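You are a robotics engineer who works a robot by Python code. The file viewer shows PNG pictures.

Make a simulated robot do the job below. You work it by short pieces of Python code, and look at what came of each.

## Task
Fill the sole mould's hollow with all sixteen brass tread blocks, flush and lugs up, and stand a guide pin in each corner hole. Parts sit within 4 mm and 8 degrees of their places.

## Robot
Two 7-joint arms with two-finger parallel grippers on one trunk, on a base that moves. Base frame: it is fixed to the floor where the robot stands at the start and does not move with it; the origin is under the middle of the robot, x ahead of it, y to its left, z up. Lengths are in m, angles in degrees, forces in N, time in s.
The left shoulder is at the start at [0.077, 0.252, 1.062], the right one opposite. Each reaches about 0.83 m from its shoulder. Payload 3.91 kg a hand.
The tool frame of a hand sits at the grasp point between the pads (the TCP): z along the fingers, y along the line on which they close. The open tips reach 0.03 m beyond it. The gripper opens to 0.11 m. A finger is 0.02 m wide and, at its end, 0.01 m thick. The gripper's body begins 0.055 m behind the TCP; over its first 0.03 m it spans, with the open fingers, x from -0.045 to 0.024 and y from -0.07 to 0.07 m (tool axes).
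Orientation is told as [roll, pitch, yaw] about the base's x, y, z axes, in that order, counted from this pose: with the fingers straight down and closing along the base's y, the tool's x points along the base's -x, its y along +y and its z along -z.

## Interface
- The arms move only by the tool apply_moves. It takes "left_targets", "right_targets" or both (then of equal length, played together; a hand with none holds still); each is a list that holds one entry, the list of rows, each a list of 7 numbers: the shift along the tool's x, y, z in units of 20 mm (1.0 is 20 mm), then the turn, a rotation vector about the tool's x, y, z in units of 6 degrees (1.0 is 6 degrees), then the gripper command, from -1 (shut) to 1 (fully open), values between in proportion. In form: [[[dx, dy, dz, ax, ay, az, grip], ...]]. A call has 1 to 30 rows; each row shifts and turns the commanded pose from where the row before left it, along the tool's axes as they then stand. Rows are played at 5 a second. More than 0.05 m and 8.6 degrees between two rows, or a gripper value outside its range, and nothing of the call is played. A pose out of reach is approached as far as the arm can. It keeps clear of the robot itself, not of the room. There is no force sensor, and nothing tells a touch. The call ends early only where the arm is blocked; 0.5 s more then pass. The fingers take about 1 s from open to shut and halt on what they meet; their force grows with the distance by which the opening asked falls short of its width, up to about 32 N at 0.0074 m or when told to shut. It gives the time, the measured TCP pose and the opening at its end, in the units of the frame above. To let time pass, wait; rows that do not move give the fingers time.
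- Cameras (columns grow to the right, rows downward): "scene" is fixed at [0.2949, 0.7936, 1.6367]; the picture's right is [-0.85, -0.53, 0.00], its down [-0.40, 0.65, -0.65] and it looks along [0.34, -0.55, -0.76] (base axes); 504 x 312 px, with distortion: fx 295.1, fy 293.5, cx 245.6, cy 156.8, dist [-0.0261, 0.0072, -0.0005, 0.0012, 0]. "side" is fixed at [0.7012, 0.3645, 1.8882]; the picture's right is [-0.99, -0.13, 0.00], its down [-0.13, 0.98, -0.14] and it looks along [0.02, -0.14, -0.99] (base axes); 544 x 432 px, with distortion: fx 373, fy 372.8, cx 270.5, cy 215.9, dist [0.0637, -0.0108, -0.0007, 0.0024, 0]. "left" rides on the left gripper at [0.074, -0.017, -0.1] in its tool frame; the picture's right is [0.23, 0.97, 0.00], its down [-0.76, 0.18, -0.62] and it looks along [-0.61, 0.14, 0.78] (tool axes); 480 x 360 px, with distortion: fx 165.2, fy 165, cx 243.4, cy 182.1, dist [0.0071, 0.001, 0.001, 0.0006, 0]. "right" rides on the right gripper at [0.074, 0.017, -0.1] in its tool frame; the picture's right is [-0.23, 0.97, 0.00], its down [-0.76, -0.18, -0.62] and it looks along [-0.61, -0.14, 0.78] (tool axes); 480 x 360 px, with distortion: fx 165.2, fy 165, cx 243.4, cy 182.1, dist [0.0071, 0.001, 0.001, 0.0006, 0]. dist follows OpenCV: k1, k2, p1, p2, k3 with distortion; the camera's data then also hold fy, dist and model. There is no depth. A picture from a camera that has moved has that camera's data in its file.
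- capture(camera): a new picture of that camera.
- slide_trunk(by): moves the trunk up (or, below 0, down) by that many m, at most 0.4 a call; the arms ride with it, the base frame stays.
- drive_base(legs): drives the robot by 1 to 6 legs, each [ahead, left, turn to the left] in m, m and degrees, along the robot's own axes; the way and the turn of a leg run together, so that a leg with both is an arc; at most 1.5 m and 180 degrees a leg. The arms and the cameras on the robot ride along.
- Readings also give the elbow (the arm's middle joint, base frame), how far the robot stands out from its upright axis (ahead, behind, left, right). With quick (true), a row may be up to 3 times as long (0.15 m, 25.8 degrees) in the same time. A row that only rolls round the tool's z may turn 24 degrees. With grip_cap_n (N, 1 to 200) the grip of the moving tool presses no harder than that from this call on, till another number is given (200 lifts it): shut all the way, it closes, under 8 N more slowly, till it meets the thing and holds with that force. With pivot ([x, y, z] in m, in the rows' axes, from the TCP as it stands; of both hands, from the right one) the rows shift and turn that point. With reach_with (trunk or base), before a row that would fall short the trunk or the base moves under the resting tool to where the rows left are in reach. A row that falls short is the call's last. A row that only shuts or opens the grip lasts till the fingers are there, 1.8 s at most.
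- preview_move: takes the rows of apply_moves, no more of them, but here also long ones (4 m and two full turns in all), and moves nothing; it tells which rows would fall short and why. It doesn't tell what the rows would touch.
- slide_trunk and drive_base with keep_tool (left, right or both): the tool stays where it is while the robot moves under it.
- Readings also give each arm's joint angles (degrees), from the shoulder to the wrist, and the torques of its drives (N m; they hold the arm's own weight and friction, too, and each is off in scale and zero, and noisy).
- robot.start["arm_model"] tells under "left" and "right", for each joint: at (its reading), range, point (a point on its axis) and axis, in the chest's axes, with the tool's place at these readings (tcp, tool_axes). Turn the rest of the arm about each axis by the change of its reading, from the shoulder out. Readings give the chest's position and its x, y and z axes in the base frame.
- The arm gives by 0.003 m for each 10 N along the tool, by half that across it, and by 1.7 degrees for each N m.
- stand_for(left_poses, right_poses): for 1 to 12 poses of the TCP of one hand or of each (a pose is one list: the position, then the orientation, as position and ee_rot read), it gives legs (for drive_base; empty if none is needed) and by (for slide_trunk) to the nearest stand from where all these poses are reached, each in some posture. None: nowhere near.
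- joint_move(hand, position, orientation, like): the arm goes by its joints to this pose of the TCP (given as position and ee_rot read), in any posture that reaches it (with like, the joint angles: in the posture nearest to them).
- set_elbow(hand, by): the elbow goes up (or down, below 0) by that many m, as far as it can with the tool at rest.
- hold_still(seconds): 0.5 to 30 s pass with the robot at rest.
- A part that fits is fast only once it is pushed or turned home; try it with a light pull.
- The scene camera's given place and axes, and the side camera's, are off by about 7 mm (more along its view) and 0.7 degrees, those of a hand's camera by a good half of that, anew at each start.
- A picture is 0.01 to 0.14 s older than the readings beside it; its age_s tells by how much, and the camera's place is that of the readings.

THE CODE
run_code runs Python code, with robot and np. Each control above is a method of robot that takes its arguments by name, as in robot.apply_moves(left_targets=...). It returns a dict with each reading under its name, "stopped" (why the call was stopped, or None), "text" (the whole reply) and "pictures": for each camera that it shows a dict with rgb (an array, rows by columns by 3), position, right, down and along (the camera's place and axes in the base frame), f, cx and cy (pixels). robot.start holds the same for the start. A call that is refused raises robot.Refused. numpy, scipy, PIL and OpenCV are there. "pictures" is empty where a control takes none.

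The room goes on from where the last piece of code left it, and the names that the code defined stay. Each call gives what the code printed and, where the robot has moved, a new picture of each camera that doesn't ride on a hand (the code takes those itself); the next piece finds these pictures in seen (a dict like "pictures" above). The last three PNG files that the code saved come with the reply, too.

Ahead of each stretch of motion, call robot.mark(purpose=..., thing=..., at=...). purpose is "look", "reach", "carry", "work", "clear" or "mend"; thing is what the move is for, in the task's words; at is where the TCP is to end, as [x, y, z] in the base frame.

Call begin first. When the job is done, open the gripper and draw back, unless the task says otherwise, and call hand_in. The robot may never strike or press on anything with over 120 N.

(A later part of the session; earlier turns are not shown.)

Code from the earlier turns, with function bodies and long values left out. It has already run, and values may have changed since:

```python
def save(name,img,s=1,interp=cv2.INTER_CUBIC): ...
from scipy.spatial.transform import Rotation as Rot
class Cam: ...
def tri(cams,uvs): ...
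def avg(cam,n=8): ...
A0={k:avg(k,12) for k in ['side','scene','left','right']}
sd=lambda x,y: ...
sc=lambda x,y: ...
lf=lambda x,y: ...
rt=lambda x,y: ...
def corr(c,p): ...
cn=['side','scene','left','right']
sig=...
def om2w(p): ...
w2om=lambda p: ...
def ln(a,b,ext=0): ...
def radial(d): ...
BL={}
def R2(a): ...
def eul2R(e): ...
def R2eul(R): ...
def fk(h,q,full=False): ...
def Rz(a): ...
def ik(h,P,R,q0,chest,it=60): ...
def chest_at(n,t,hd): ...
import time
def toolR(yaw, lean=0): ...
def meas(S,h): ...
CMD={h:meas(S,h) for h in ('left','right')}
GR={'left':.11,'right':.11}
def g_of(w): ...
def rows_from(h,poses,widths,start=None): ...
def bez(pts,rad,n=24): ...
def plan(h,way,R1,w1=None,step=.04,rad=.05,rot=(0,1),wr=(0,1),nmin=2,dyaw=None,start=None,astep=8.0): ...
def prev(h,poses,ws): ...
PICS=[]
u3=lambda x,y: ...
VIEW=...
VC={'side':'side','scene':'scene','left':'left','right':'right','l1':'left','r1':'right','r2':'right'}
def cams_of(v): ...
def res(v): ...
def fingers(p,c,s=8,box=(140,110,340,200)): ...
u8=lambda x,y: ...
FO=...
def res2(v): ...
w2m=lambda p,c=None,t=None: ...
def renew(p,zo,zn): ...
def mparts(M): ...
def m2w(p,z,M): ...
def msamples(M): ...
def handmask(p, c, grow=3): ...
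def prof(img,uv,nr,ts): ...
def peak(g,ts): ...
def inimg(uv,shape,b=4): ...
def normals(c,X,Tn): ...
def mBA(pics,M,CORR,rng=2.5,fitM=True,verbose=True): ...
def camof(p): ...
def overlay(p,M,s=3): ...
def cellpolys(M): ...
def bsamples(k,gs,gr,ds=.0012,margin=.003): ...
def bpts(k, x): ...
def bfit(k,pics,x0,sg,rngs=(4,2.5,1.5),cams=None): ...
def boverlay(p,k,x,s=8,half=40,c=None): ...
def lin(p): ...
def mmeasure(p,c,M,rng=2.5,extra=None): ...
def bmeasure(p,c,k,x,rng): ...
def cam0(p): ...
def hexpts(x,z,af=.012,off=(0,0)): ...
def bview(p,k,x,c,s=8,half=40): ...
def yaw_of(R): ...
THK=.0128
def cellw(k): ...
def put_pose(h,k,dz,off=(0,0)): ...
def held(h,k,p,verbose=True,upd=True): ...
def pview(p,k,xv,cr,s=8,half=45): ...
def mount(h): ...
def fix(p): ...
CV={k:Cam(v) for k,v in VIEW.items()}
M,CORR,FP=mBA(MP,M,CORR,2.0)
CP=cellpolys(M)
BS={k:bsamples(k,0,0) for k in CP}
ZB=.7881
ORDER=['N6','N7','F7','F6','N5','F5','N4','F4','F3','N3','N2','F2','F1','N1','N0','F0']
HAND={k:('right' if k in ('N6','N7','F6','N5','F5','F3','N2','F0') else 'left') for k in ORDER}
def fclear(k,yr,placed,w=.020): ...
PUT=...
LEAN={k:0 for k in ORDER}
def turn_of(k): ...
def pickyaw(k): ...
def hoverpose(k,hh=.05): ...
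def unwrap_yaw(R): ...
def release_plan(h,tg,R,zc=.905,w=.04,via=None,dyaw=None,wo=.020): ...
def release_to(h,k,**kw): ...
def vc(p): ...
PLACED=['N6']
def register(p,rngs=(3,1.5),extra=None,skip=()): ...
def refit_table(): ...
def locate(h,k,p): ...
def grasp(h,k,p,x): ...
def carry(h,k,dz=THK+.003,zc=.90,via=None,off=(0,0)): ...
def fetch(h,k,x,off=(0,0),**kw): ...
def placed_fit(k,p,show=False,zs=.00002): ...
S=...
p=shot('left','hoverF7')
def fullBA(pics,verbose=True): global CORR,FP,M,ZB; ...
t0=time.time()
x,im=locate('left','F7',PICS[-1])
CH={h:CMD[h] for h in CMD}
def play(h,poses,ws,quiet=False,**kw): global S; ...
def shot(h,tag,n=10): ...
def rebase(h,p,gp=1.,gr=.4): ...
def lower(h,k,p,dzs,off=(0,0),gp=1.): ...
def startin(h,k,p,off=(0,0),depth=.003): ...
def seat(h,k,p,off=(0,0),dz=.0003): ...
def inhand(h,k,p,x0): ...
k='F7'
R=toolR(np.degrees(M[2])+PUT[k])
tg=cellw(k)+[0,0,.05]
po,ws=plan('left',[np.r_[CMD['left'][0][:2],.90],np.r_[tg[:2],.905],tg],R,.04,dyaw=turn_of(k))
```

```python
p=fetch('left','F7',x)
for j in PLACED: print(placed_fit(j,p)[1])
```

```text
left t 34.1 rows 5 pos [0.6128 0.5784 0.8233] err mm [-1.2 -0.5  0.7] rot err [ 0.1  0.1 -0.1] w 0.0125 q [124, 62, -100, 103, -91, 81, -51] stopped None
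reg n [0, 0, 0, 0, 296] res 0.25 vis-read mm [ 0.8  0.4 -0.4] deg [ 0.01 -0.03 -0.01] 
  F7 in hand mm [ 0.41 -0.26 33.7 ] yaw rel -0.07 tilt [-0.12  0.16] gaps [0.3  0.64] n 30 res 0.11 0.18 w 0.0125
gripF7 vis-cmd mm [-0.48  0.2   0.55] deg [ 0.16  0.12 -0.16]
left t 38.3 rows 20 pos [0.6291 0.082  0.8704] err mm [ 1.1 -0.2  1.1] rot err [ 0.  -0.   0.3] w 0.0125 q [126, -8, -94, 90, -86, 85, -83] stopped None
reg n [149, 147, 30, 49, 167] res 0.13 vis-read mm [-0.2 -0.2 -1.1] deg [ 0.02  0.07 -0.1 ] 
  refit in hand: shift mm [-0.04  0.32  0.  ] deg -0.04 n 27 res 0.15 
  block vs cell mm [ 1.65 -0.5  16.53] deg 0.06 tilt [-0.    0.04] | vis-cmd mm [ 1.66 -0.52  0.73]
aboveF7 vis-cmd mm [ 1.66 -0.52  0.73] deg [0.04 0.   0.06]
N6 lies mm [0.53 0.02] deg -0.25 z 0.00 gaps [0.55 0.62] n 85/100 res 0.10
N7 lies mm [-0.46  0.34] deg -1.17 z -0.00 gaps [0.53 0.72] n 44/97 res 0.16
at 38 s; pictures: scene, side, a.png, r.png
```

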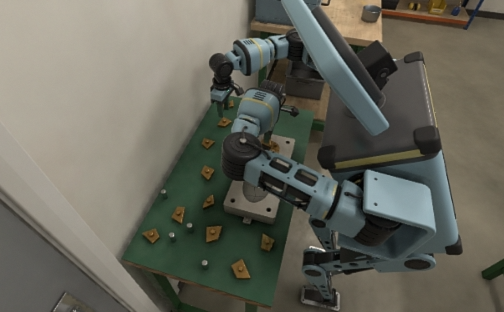

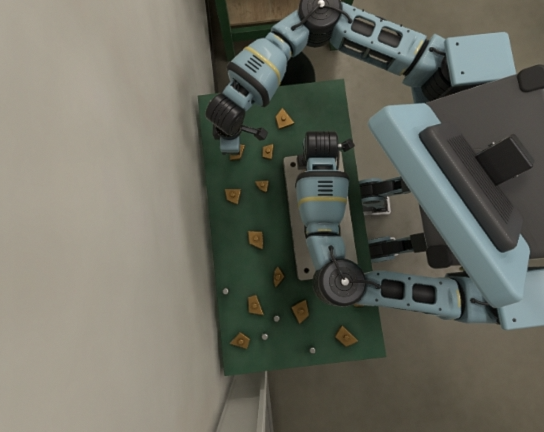

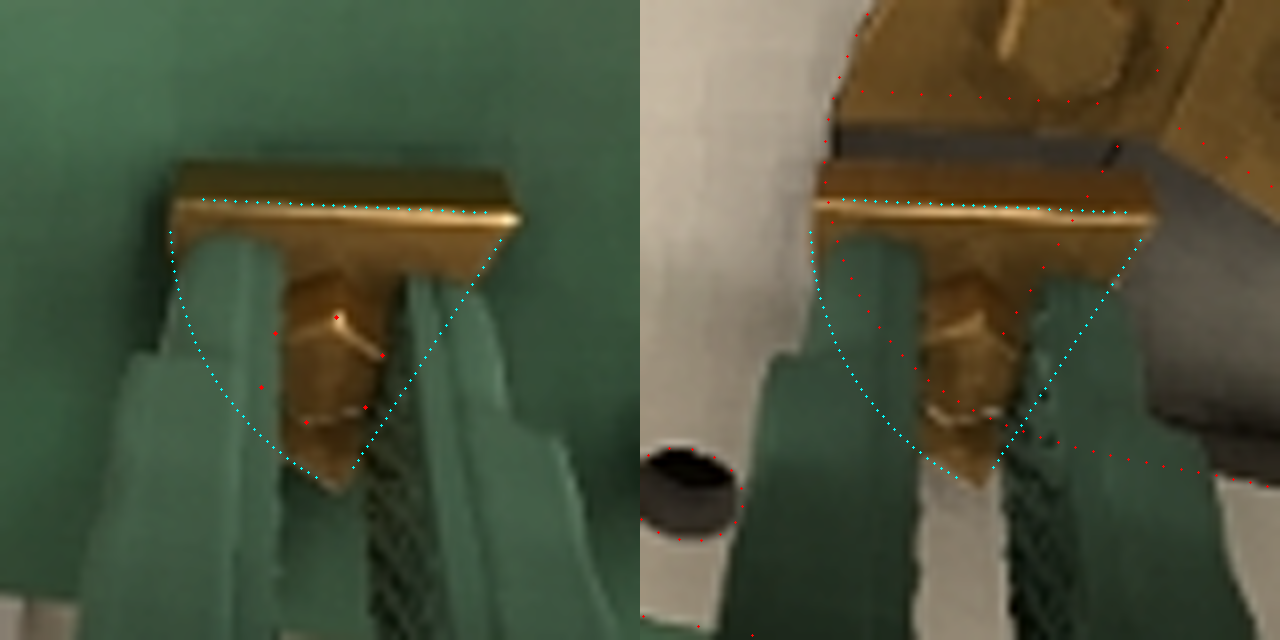

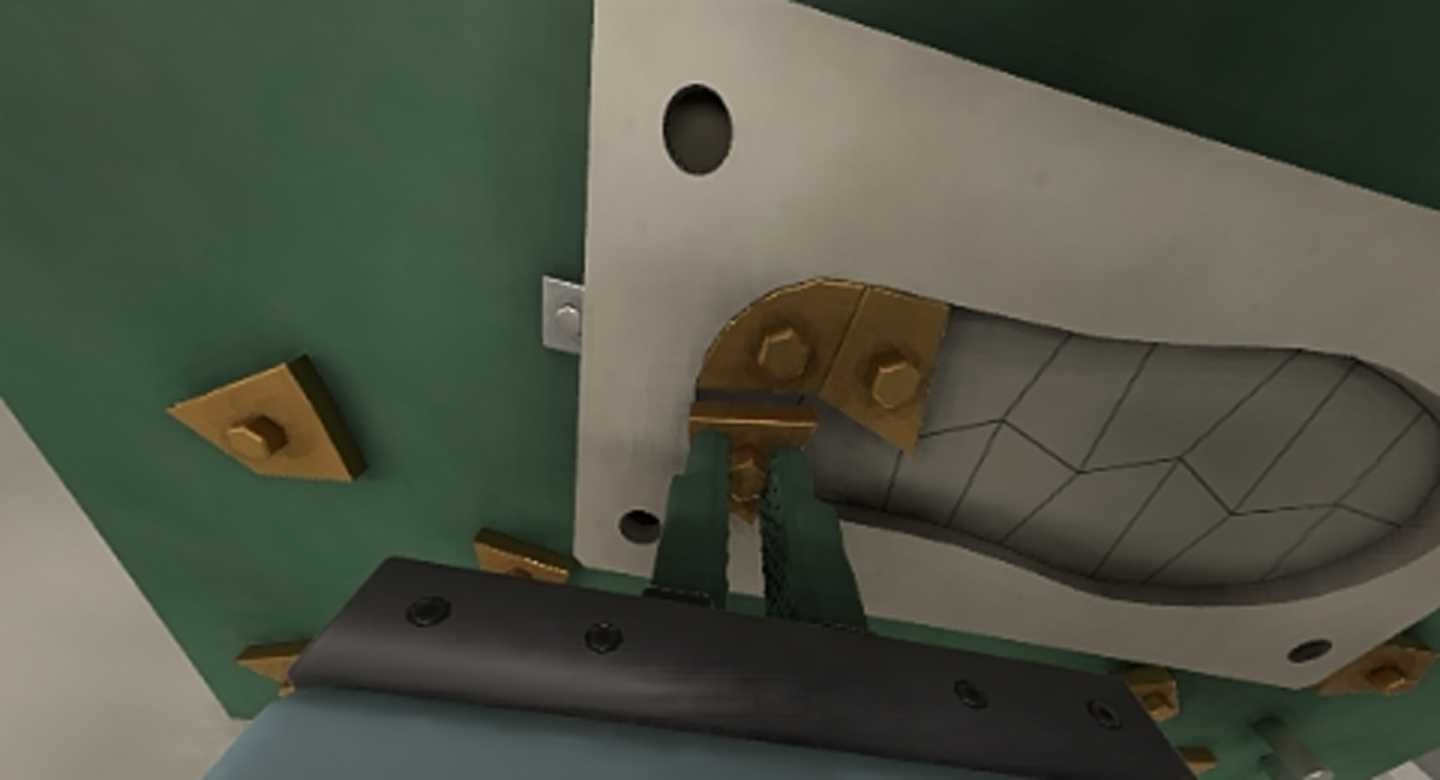

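```python
p,err,ea=startin('left','F7',p,off=(-.0004,.0007))
if err[2]<THK-.0015:
    p,err,ea=seat('left','F7',p)
```

```text
left t 39.4 rows 4 pos [0.6272 0.0841 0.8652] err mm [-0.4  1.2  1.9] rot err [-0.   0.1  0.3] w 0.0125 q [126, -7, -95, 91, -86, 85, -82] stopped None
reg n [148, 142, 33, 47, 130] res 0.11 vis-read mm [-0.  -0.7 -1. ] deg [-0.06  0.04 -0.09] 
  refit in hand: shift mm [-0.07  0.09  0.  ] deg -0.01 n 28 res 0.14 
  block vs cell mm [-0.83  0.51 11.16] deg 0.1 tilt [-0.12 -0.04] | vis-cmd mm [-0.36 -0.17  1.36]
left t 40.8 rows 4 pos [0.6278 0.0829 0.8543] err mm [-0.2  0.7  0.5] rot err [ 0.  -0.   0.3] w 0.0125 q [125, -7, -96, 91, -88, 84, -82] stopped None
reg n [142, 132, 27, 42, 130] res 0.12 vis-read mm [ 0.5 -0.1 -0.9] deg [-0.03 -0.01 -0.09] 
  refit in hand: shift mm [-0.14  0.26  0.  ] deg -0.01 n 28 res 0.15 
  block vs cell mm [-0.09  0.29 -0.61] deg 0.09 tilt [-0.    0.02] | vis-cmd mm [-0.09  0.28 -0.91]
at 41 s; pictures: scene, side, c.png, b.png
```

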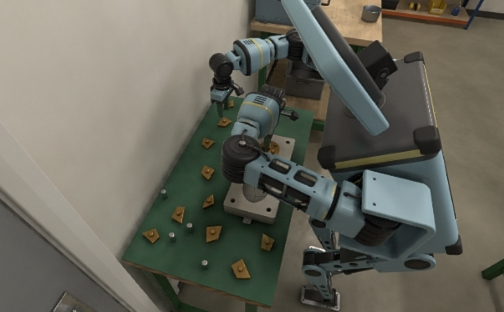

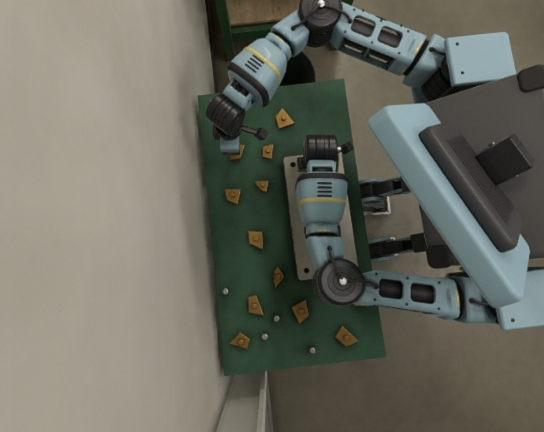

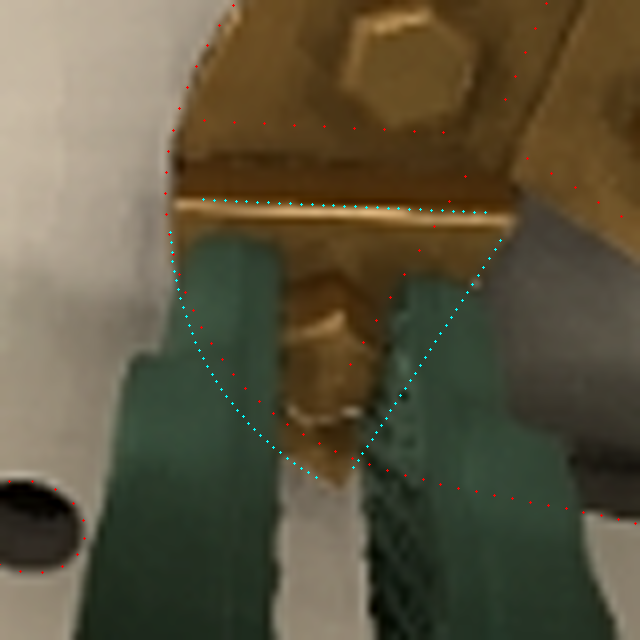

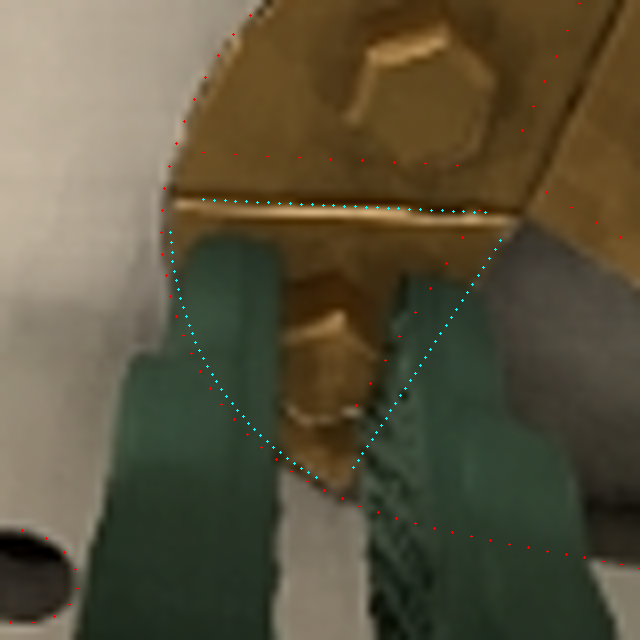

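```python
PLACED.append('F7'); LEAN['N4']=12
tg,R=hoverpose('N4'); a,b,c_,d=release_plan('left',tg,R); print(prev('left',a+c_,b+d))
release_to('left','N4')
p=shot('left','hoverN4'); xN4,im=locate('left','N4',p); save('l.png',p['rgb'][:260],3); save('n4.png',im)
print(S['left_elbow'])
fullBA([A0['side'],A0['scene']]+PICS); TIP=.03+FP[0]
```

```text
every row is in reach
left t 45.6 rows 18 pos [0.744  0.5767 0.8691] err mm [-0.1  1.6  0.3] rot err [-0.2 -0.2 -0.1] w 0.0401 q [126, 44, -98, 82, -97, 80, -114] stopped None
reg n [0, 0, 0, 0, 168] res 0.26 vis-read mm [-0.2 -0.9 -0.4] deg [-0.08  0.03 -0.05] 
  hoverN4 vis-cmd mm [-0.56  0.38  0.69] deg [-0.28 -0.12 -0.12] 
  N4 at [0.7563 0.5867] moved mm [-0.2  0.2] ang -17.4 gaps [0.27 0.47] n 99 / 103 res 0.09 0.29
[0.4192, 0.6354, 1.0798]
cost 3395 M [0.5827 0.1991 0.2599 0.8213 0.8084] 14.89 ZB 0.791 {'side': array([  0.2,   2.3,  -2.1,  -7.5,  -3.2, -11.9]), 'scene': array([ 1.3, -4.2,  3.6,  9. , 10.4,  4.4]), 'left': array([ -2.5,   3.3,  -4.4,   4.1, -11.3,   1.2]), 'right': array([ 2.2,  1.7, 11.6, -5. , -4.2,  3.3])} [ 0.02 -0.22  0.61]
d rms [0.3  0.32 0.3  0.5  0.66 0.46]
at 46 s; pictures: scene, side, l.png, n4.png
```

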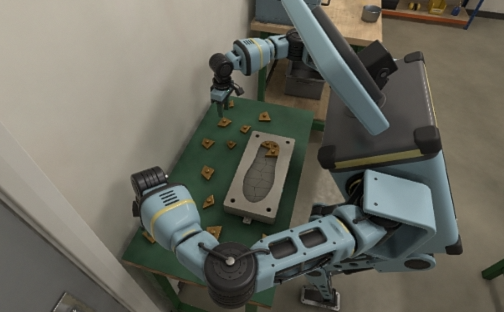

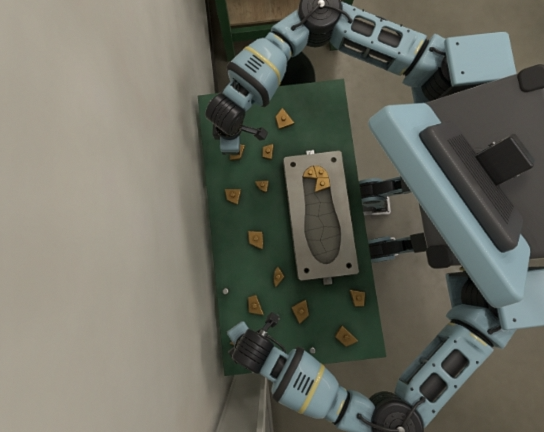

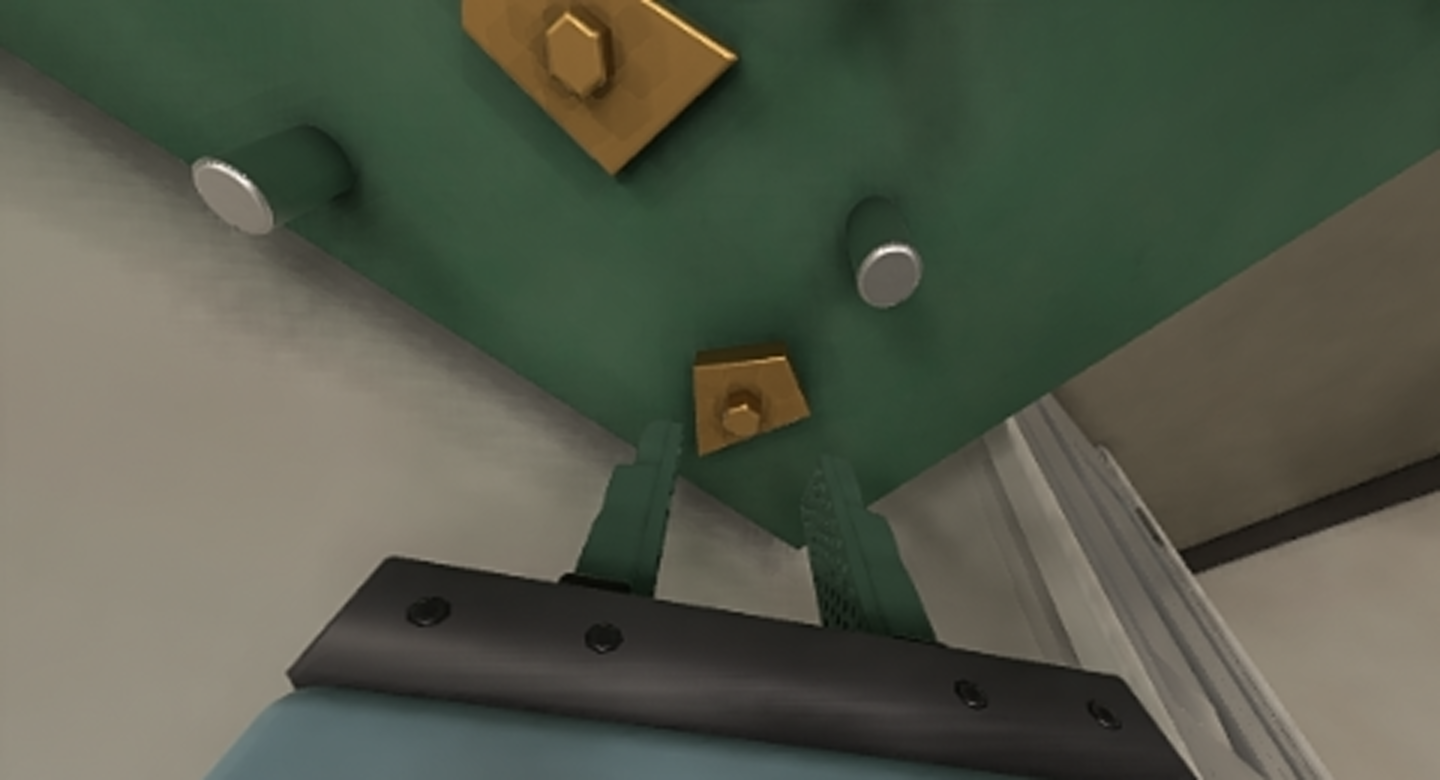

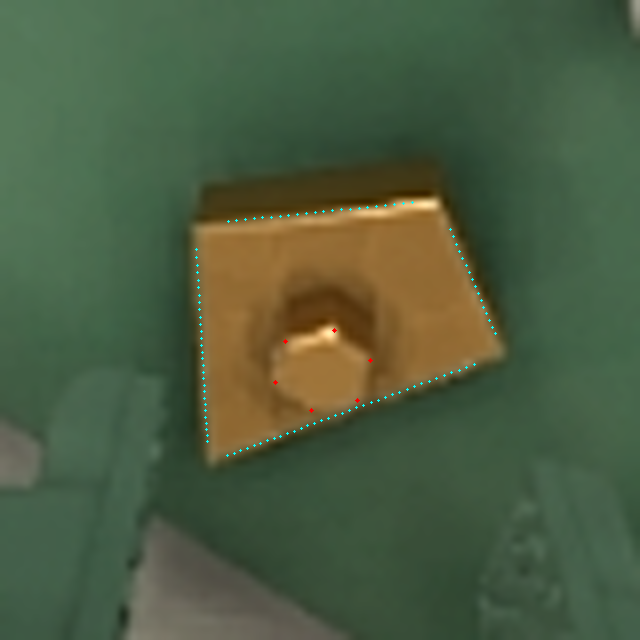

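```python
def inset(k,gs=.00038,gr=.0006):
    c=CP[k]; P=c['P']; na=c['na']; A=P[:na].copy(); t=np.gradient(A,axis=0); t/=np.linalg.norm(t,axis=1)[:,None]
    A=A-np.c_[t[:,1],-t[:,0]]*c['sgn']*gr; A=np.vstack([A[0]-t[0]*.003,A,A[-1]+t[-1]*.003]); V=P[na:]; V=V+(V-c['cen'])*.2
    Q=np.vstack([A,V])
    for i in range(na-1,len(P)):
        a,b=P[i],P[(i+1)%len(P)]; d=(b-a)/np.linalg.norm(b-a); n=np.array([d[1],-d[0]])*c['sgn']; f=(Q-a)@n+gs; O=[]
        for j in range(len(Q)):
            j2=(j+1)%len(Q)
            if f[j]<=0: O.append(Q[j])
            if f[j]*f[j2]<0: O.append(Q[j]+(Q[j2]-Q[j])*f[j]/(f[j]-f[j2]))
        Q=np.array(O)
    return Q-c['cen']
INS={k:inset(k) for k in CP}; RIMM=mparts(M)[2]
def sdist(pts,poly):
    a=poly; b=np.roll(poly,-1,0); d=b-a; v=pts[:,None]-a[None]; t=np.clip((v*d).sum(2)/((d*d).sum(1)+1e-18),0,1); D=np.linalg.norm(v-t[...,None]*d,axis=2).min(1)
    cr=((a[None,:,1]>pts[:,None,1])!=(b[None,:,1]>pts[:,None,1]))&(pts[:,None,0]<a[None,:,0]+(pts[:,None,1]-a[None,:,1])*d[None,:,0]/(d[None,:,1]+1e-18))
    return np.where(cr.sum(1)%2==1,-D,D)
LIE={}
def polyat(k,o): return INS[k]@R2(o[2]).T+CP[k]['cen']+R2(-np.degrees(M[2]))@np.array(o[:2])
def gaps(k,o,placed=None):
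    Pk=polyat(k,o); g={'rim':(-sdist(Pk,RIMM)).min()}
    for j in (PLACED if placed is None else placed):
        if j!=k and np.linalg.norm(CP[j]['cen']-CP[k]['cen'])<.075:
            Pj=polyat(j,LIE.get(j,(0,0,0))); d=min(sdist(Pk,Pj).min(),sdist(Pj,Pk).min())
            if d<.004: g[j]=d
    return g
def entry(k,cap=.0012):
    best=None
    for dx in np.arange(-.001,.00101,.0002):
        for dy in np.arange(-.001,.00101,.0002):
            g=np.array(list(gaps(k,(dx,dy,0)).values())); s=-np.log(np.exp(-np.minimum(g,cap)/.00015).sum())*.00015-.12*np.hypot(dx,dy)
            if best is None or s>best[0]: best=(s,dx,dy)
    o=np.array(best[1:]); print('entry',k,(o*1000).round(1),{a:round(float(b)*1000,2) for a,b in gaps(k,(*o,0)).items()}); return o
def survey(p,ks=None):
    for j in ks or PLACED:
        if np.linalg.norm(cellw(j)-p['tcpv'][0])>.13: continue
        try: x,txt,_=placed_fit(j,p)
        except Exception as e_: continue
        print('  ',txt)
LIE['N6']=(.00054,-.00005,0.1); LIE['N7']=(-.0005,.0003,-.3); LIE['F7']=(-.0002,.0003,.1)
p=shot('right','hoverF6b'); x,im=locate('right','F6',p)
off=entry('F6'); p=fetch('right','F6',x,off=off); survey(p)
```

```text
reg n [0, 0, 0, 0, 329] res 0.13 vis-read mm [ 0.1 -0.2 -0.7] deg [-0.05  0.01  0.02] 
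  hoverF6b vis-cmd mm [-0.2  -1.29  0.74] deg [0.26 0.13 0.  ] 
  F6 at [0.8568 0.0387] moved mm [ 0.2 -0. ] ang 8.0 gaps [0.42 0.68] n 106 / 119 res 0.08 0.21
entry F6 [0.2 0.2] {'rim': 0.35, 'N6': 0.38, 'N7': 1.44, 'F7': 0.62}
right t 47.5 rows 5 pos [0.8561 0.0409 0.8239] err mm [-0.7  2.2  0.9] rot err [-0.1 -0.1 -0.2] w 0.0126 q [121, 36, -97, 81, 90, -82, 52] stopped None
reg n [0, 0, 0, 0, 225] res 0.27 vis-read mm [-0.3 -0.7 -0.9] deg [-0.08  0.05  0.01] 
  F6 in hand mm [-0.53 -0.09 32.01] yaw rel 0.83 tilt [ 0.09 -0.22] gaps [0.32 0.66] n 52 res 0.11 0.31 w 0.0126
gripF6 vis-cmd mm [-0.39  0.6  -0.01] deg [-0.22 -0.09 -0.13]
right t 50.8 rows 14 pos [0.6255 0.1187 0.8689] err mm [ 0.1 -0.  -0.3] rot err [ 0.  -0.3 -0.2] w 0.0126 q [127, 31, -96, 123, 91, -86, 93] stopped None
reg n [105, 88, 19, 40, 163] res 0.09 vis-read mm [-0.1 -0.  -0.3] deg [-0.01  0.02  0.02] 
  refit in hand: shift mm [-0.15 -0.03  0.  ] deg 0.11 n 46 res 0.13 
  block vs cell mm [ 0.51  0.29 14.79] deg -0.17 tilt [ 0.32 -0.  ] | vis-cmd mm [ 0.13  0.09 -1.01]
aboveF6 vis-cmd mm [ 0.13  0.09 -1.01] deg [-0.   -0.32 -0.17]
   N6 lies mm [-0.05  0.31] deg 0.97 z -0.00 gaps [0.56 0.9 ] n 98/100 res 0.25
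   N7 lies mm [-0.53  0.01] deg 0.20 z -0.00 gaps [0.85 1.03] n 90/97 res 0.13
   F7 lies mm [-0.76  0.61] deg 0.67 z -0.00 gaps [0.56 0.74] n 43/91 res 0.06
at 51 s; pictures: scene, side, a.png, r.png
```

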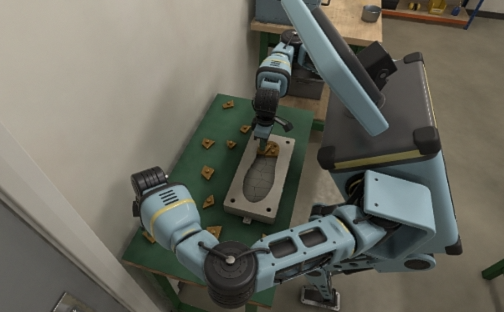

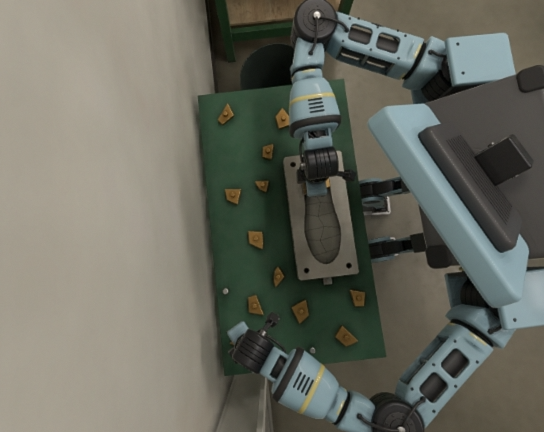

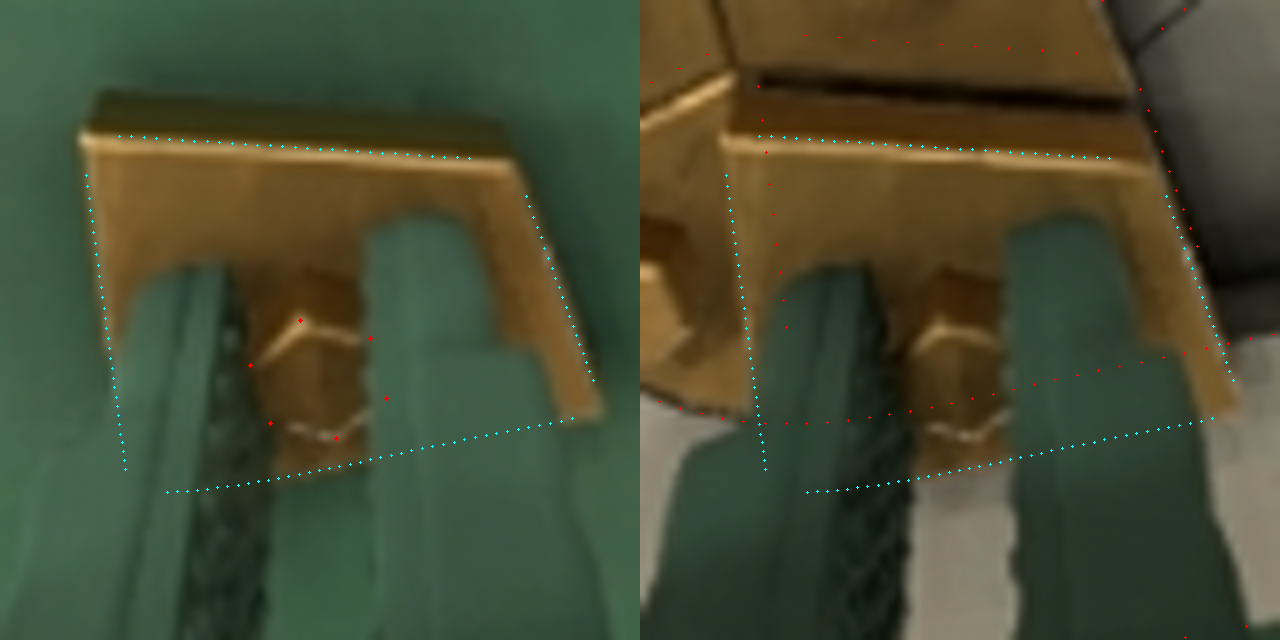

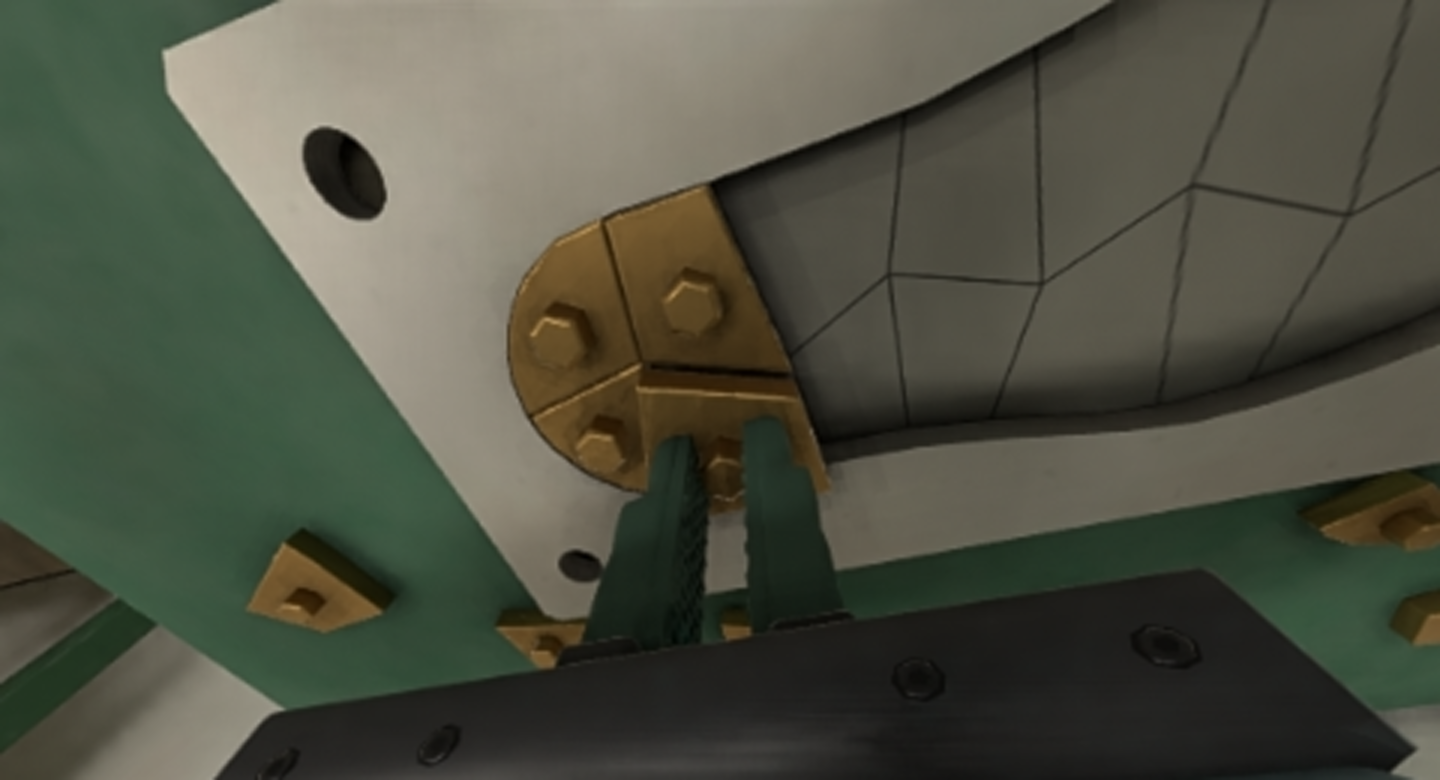

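```python
def insert(h,k,p,off,fin=(0,0)):
    p,err,ea=startin(h,k,p,off=off)
    if err[2]<THK-.0014:
        p,err,ea=seat(h,k,p,off=fin); LIE[k]=(err[0],err[1],ea); return p,err[2]<.0015
    print('NOT IN'); return p,False
p,ok=insert('right','F6',p,(.0001,.0002)); print(ok,[q['tq'] for q in PICS[-3:]])
```

```text
right t 51.9 rows 4 pos [0.6243 0.1186 0.8636] err mm [-1.  -0.1  0.4] rot err [ 0.  -0.3 -0.1] w 0.0126 q [127, 31, -96, 123, 91, -85, 93] stopped None
reg n [103, 86, 20, 39, 157] res 0.08 vis-read mm [ 0.  -0.2 -0. ] deg [-0.01  0.02 -0.02] 
  refit in hand: shift mm [-0.16 -0.02  0.  ] deg 0.14 n 43 res 0.14 
  block vs cell mm [-0.05 -0.36  9.78] deg -0.14 tilt [0.37 0.  ] | vis-cmd mm [-0.36 -0.56 -0.02]
right t 53.0 rows 4 pos [0.6262 0.1183 0.8535] err mm [ 1.  -0.2 -0.2] rot err [-0.   0.2 -0.3] w 0.0126 q [126, 31, -96, 123, 90, -85, 93] stopped None
reg n [97, 81, 20, 37, 146] res 0.08 vis-read mm [-0.3 -0.1 -0.1] deg [ 0.04 -0.02  0.08] 
  refit in hand: shift mm [-0.17  0.23 -0.  ] deg 0.11 n 36 res 0.1 
  block vs cell mm [ 0.24 -0.25  0.53] deg -0.11 tilt [-0.19  0.02] | vis-cmd mm [ 0.34 -0.26  0.23]
True [array([18.18, -2.09,  9.25,  0.92, -0.32, -0.02,  0.01]), array([18.2 , -1.98,  9.16,  0.68, -0.14, -0.08, -0.03]), array([18.01, -1.76,  9.18,  0.87, -0.28, -0.04, -0.03])]
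at 53 s; pictures: scene, side, c.png, b.png
```

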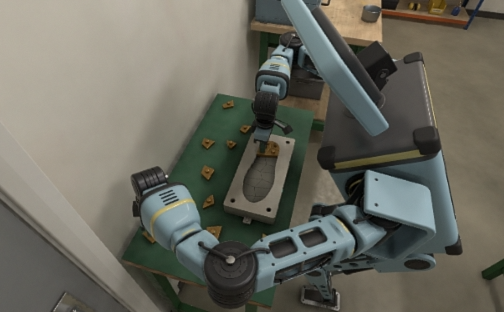

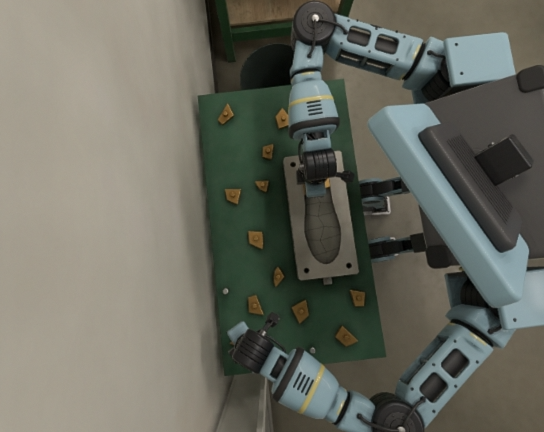

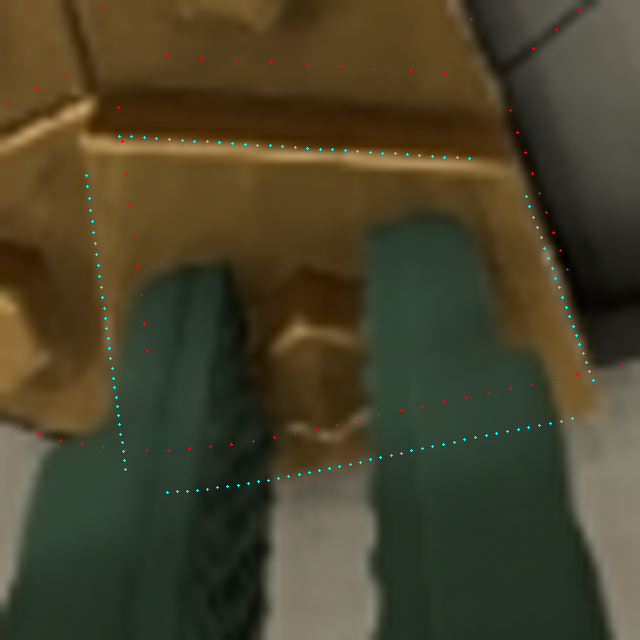

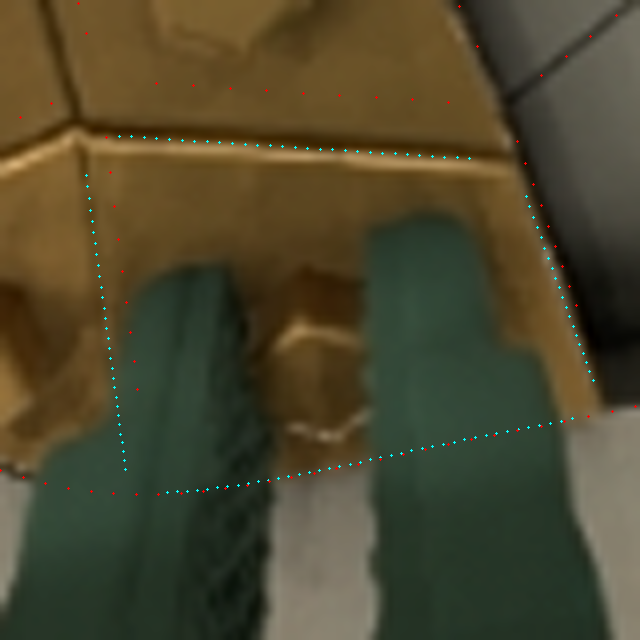

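```python
PLACED.append('F6')
SEQ=['N6','N7','F7','F6','N5','F5','N4','F4','N3','F3','F2','N2','F1','N1','N0','F0']; HAND['F1']='right'
print({k:round(fclear(k,PUT[k],SEQ[:i])*1000,1) for i,k in enumerate(SEQ) if i>3})
def look(h,k):
    p=shot(h,'hover'+k); x,im=locate(h,k,p); save('h.png',im); return x
release_to('right','N5'); x=look('right','N5')
```

```text
{'N5': np.float64(6.0), 'F5': np.float64(13.7), 'N4': np.float64(15.5), 'F4': np.float64(8.0), 'N3': np.float64(15.0), 'F3': np.float64(12.8), 'F2': np.float64(10.3), 'N2': np.float64(14.8), 'F1': np.float64(14.2), 'N1': np.float64(9.2), 'N0': np.float64(10.7), 'F0': np.float64(6.0)}
right t 56.3 rows 11 pos [0.8433 0.1763 0.8707] err mm [-1.6  0.8 -0.3] rot err [ 0.   0.1 -0. ] w 0.0404 q [125, 15, -95, 65, 94, -87, 71] stopped None
reg n [0, 0, 0, 0, 280] res 0.48 vis-read mm [0.5 0.4 0.3] deg [ 0.02 -0.05 -0.07] 
  hoverN5 vis-cmd mm [-0.34  0.51  0.09] deg [ 0.02  0.12 -0.02] 
  N5 at [0.8446 0.1756] moved mm [-0.3  0.1] ang -5.4 gaps [0.41 0.56] n 109 / 111 res 0.07 0.2
at 56 s; pictures: scene, side, h.png
```

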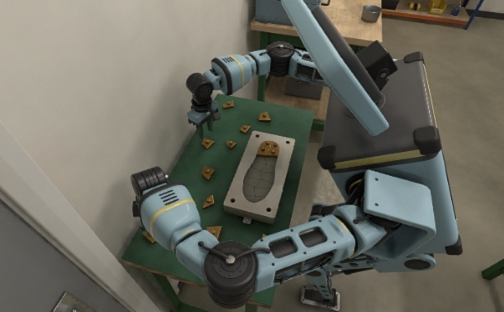

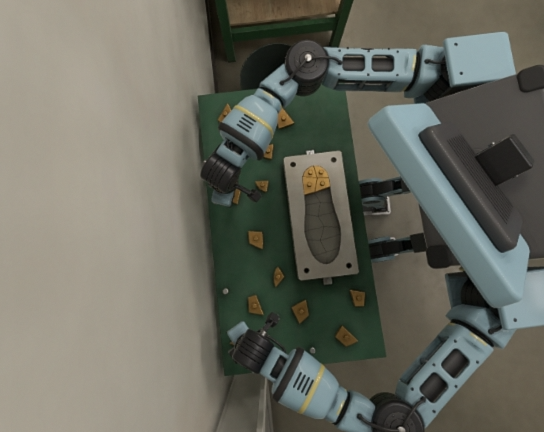

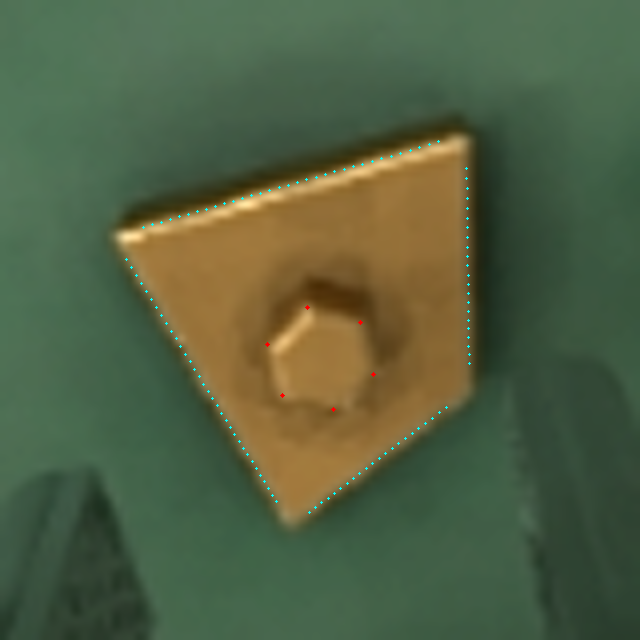

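```python
p=PICS[-1]; c=camof(p); save('h.png',p['rgb'][:260],3)
for k in p['tb']:
    x0=BL[k]['x'].copy(); x0[3]=ZB; x0[4:6]=.0005,.0007; i,u,n=bmeasure(p,c,k,x0,2)
    if len(i)>20:
        e=((c.proj(bpts(k,x0)[0][i])-u)*n).sum(1); print(k,len(i),[np.round(np.median(e[BS[k][3][i]==j]),2) for j in np.unique(BS[k][3][i])])
off=entry('N5'); p=fetch('right','N5',x,off=off); survey(p)
```

```text
N5 109 [np.float64(-0.47), np.float64(0.09), np.float64(0.01), np.float64(-0.05)]
F5 88 [np.float64(0.65), np.float64(0.95), np.float64(0.42), np.float64(0.86)]
N2 96 [np.float64(0.23), np.float64(-0.2), np.float64(-0.39), np.float64(0.02)]
F0 85 [np.float64(0.96), np.float64(0.52), np.float64(0.03)]
entry N5 [0.6 0.6] {'rim': 1.34, 'N6': 1.25, 'F6': 1.34}
right t 57.9 rows 5 pos [0.8454 0.175  0.823 ] err mm [ 0.8 -0.6  0. ] rot err [ 0.1 -0.  -0. ] w 0.0124 q [120, 15, -96, 65, 91, -84, 70] stopped None
reg n [0, 0, 0, 0, 144] res 0.41 vis-read mm [-0.2  0.3 -0.1] deg [ 0.01 -0.01 -0.09] 
  N5 in hand mm [ 0.27 -0.21 32.19] yaw rel 0.25 tilt [-0.01  0.11] gaps [0.47 0.57] n 52 res 0.08 0.19 w 0.0124
gripN5 vis-cmd mm [ 1.29 -0.47  0.17] deg [ 0.11  0.01 -0.1 ]
right t 61.0 rows 14 pos [0.5757 0.1411 0.8683] err mm [-1.6 -1.1 -1. ] rot err [ 0.3  0.  -0. ] w 0.0123 q [126, 25, -95, 127, 91, -85, 102] stopped None
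reg n [112, 121, 36, 49, 0] res 0.08 vis-read mm [ 0.  -0.1  0.4] deg [-0.05  0.02  0.12] 
  refit in hand: shift mm [-0.08  0.03  0.  ] deg 0.03 n 42 res 0.1 
  block vs cell mm [-0.7   0.03 15.3 ] deg 0.1 tilt [-0.04  0.23] | vis-cmd mm [-1.28 -0.69 -0.5 ]
aboveN5 vis-cmd mm [-1.28 -0.69 -0.5 ] deg [0.23 0.04 0.1 ]
   N6 lies mm [-0.12  0.64] deg 0.27 z -0.00 gaps [0.5 0.7] n 31/100 res 0.08
   N7 lies mm [-0.97  0.13] deg 1.03 z -0.00 gaps [0.76 0.92] n 75/97 res 0.17
   F7 lies mm [-0.97  0.84] deg 0.49 z -0.00 gaps [0.5  0.71] n 37/91 res 0.12
   F6 lies mm [-0.95 -0.51] deg -0.72 z -0.00 gaps [0.55 0.72] n 11/119 res 0.11
at 61 s; pictures: scene, side, h.png, a.png, r.png
```

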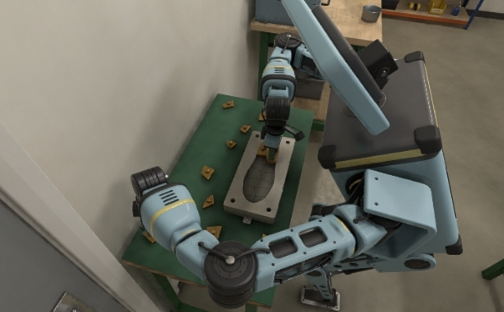

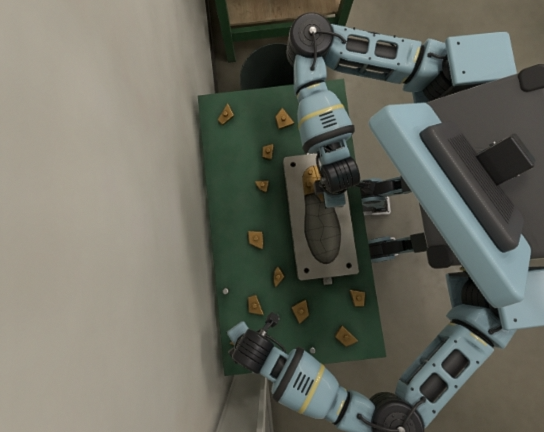

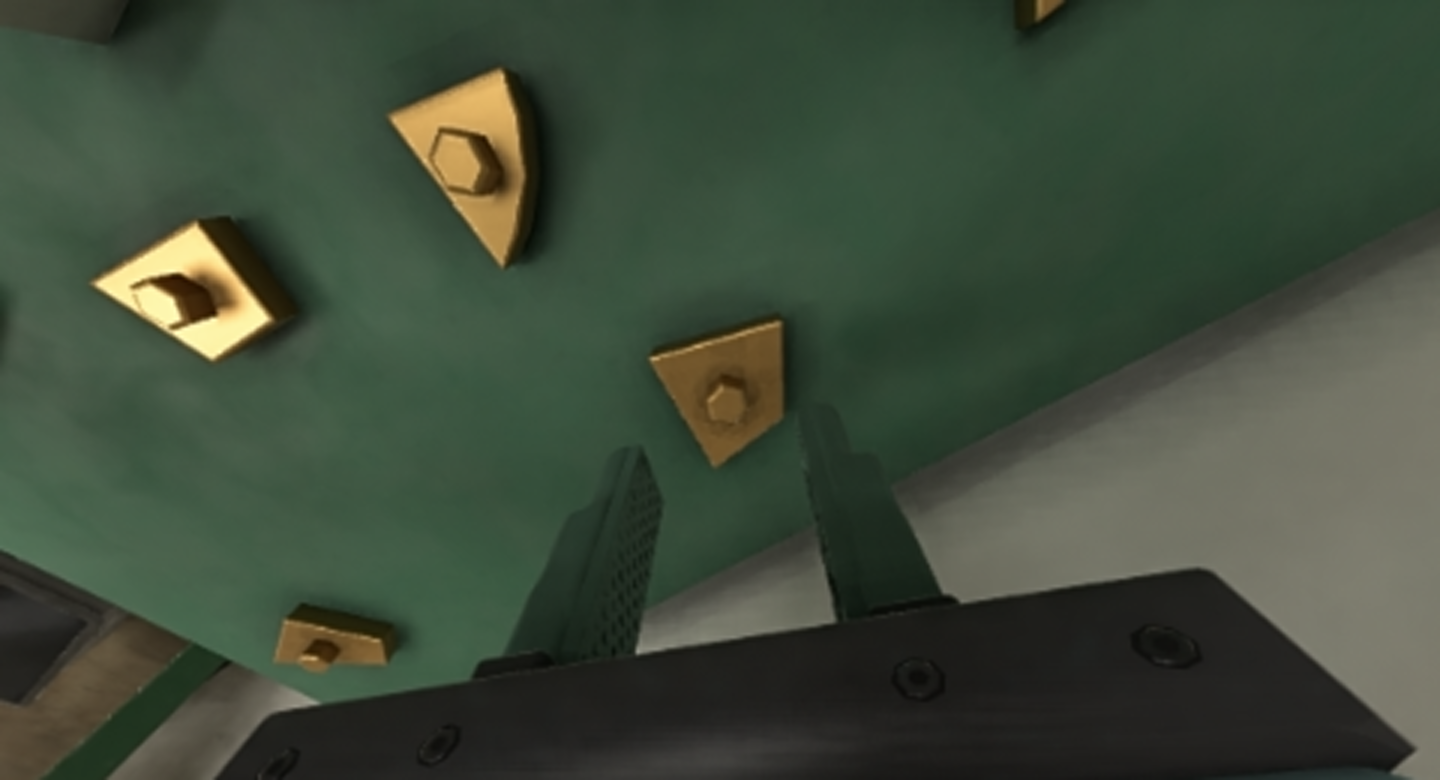

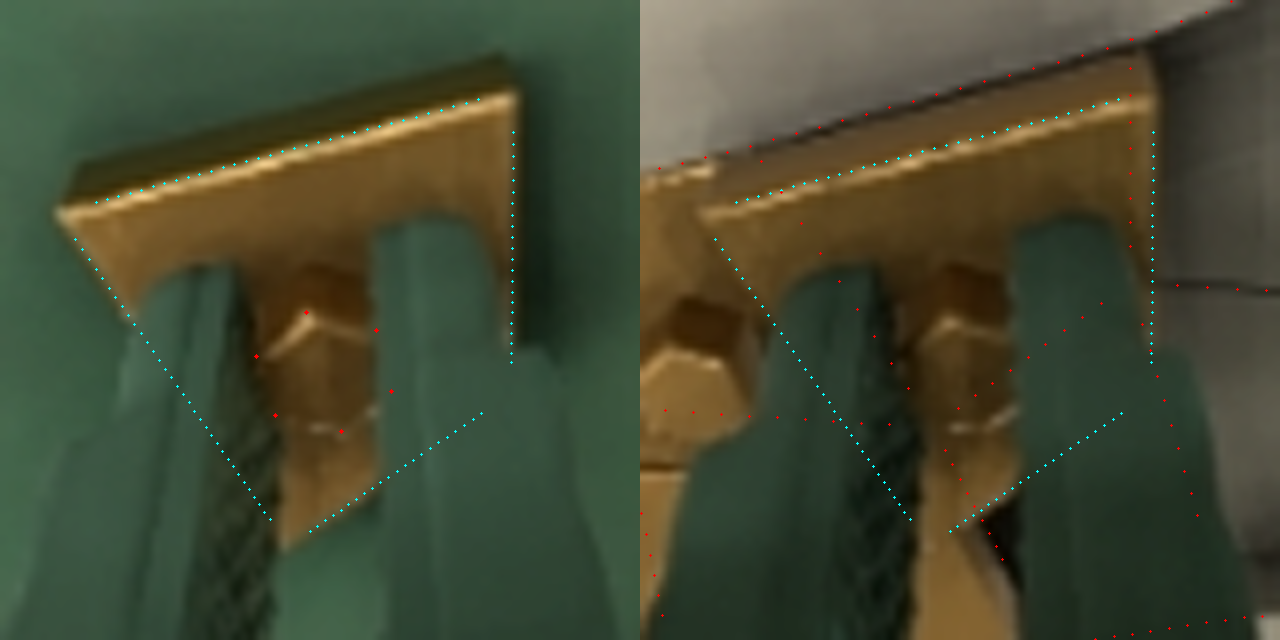

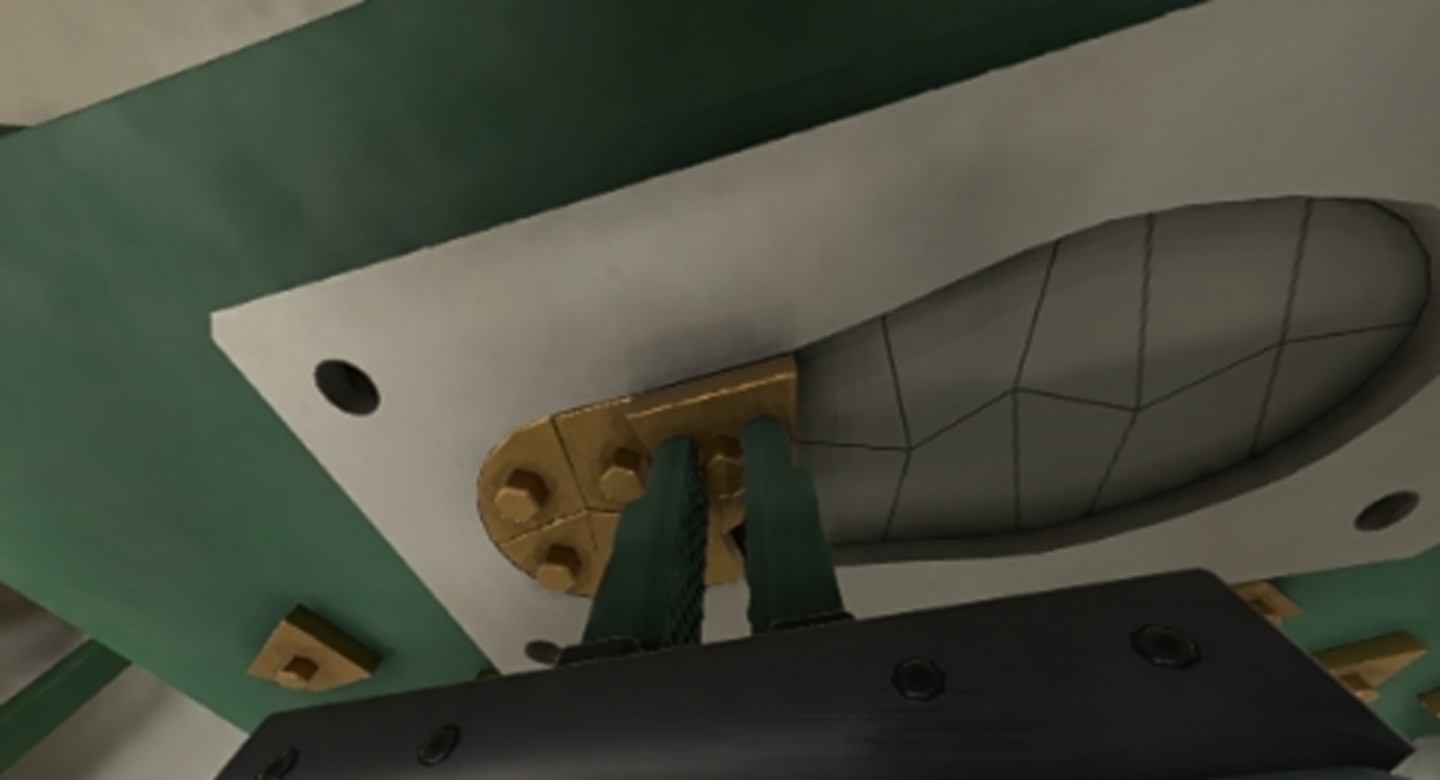

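```python
p,ok=insert('right','N5',p,off,fin=(-.0001,0.))
print(ok,gaps('N5',LIE['N5']))
if ok and np.hypot(*LIE['N5'][:2])<.0007:
    PLACED.append('N5'); release_to('right','F5'); x=look('right','F5')
```

```text
right t 62.1 rows 4 pos [0.577  0.1419 0.8626] err mm [-0.3 -0.3 -0.7] rot err [ 0.3  0.  -0. ] w 0.0123 q [126, 25, -96, 126, 90, -84, 102] stopped None
reg n [112, 116, 29, 47, 0] res 0.08 vis-read mm [-0.   0.6 -0.1] deg [-0.02  0.07  0.1 ] 
  refit in hand: shift mm [-0.06 -0.02 -0.  ] deg -0.08 n 46 res 0.09 
  block vs cell mm [0.98 1.09 9.59] deg 0.12 tilt [-0.05  0.26] | vis-cmd mm [ 0.41  0.34 -0.21]
right t 63.2 rows 4 pos [0.5766 0.1409 0.8538] err mm [ 0.  -0.7 -0. ] rot err [ 0.3  0.  -0. ] w 0.0123 q [125, 24, -96, 127, 89, -84, 102] stopped None
reg n [109, 87, 21, 45, 0] res 0.09 vis-read mm [-0.3  0.7 -0.2] deg [-0.05  0.07  0.1 ] 
  refit in hand: shift mm [-0.14  0.13  0.  ] deg -0.09 n 48 res 0.09 
  block vs cell mm [-0.05  0.38  0.63] deg 0.13 tilt [-0.08  0.23] | vis-cmd mm [0.09 0.26 0.33]
True {'rim': np.float64(0.0006278645244209235), 'N6': np.float64(0.001405312120863708), 'F6': np.float64(0.0016398701942812028)}
right t 67.4 rows 15 pos [0.7616 0.0279 0.8711] err mm [1.1 1.1 0.1] rot err [0.  0.1 0. ] w 0.04 q [123, 46, -92, 107, 90, -89, -11] stopped None
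reg n [1, 25, 14, 17, 240] res 0.21 vis-read mm [-0.2 -0.1  0.1] deg [-0.02 -0.01 -0.07] 
  hoverF5 vis-cmd mm [0.28 0.23 0.16] deg [-0.    0.   -0.01] 
  F5 at [0.7611 0.0267] moved mm [ 0.6 -0.1] ang 87.0 gaps [0.36 0.74] n 94 / 94 res 0.07 0.18
at 67 s; pictures: scene, side, c.png, b.png, h.png
```

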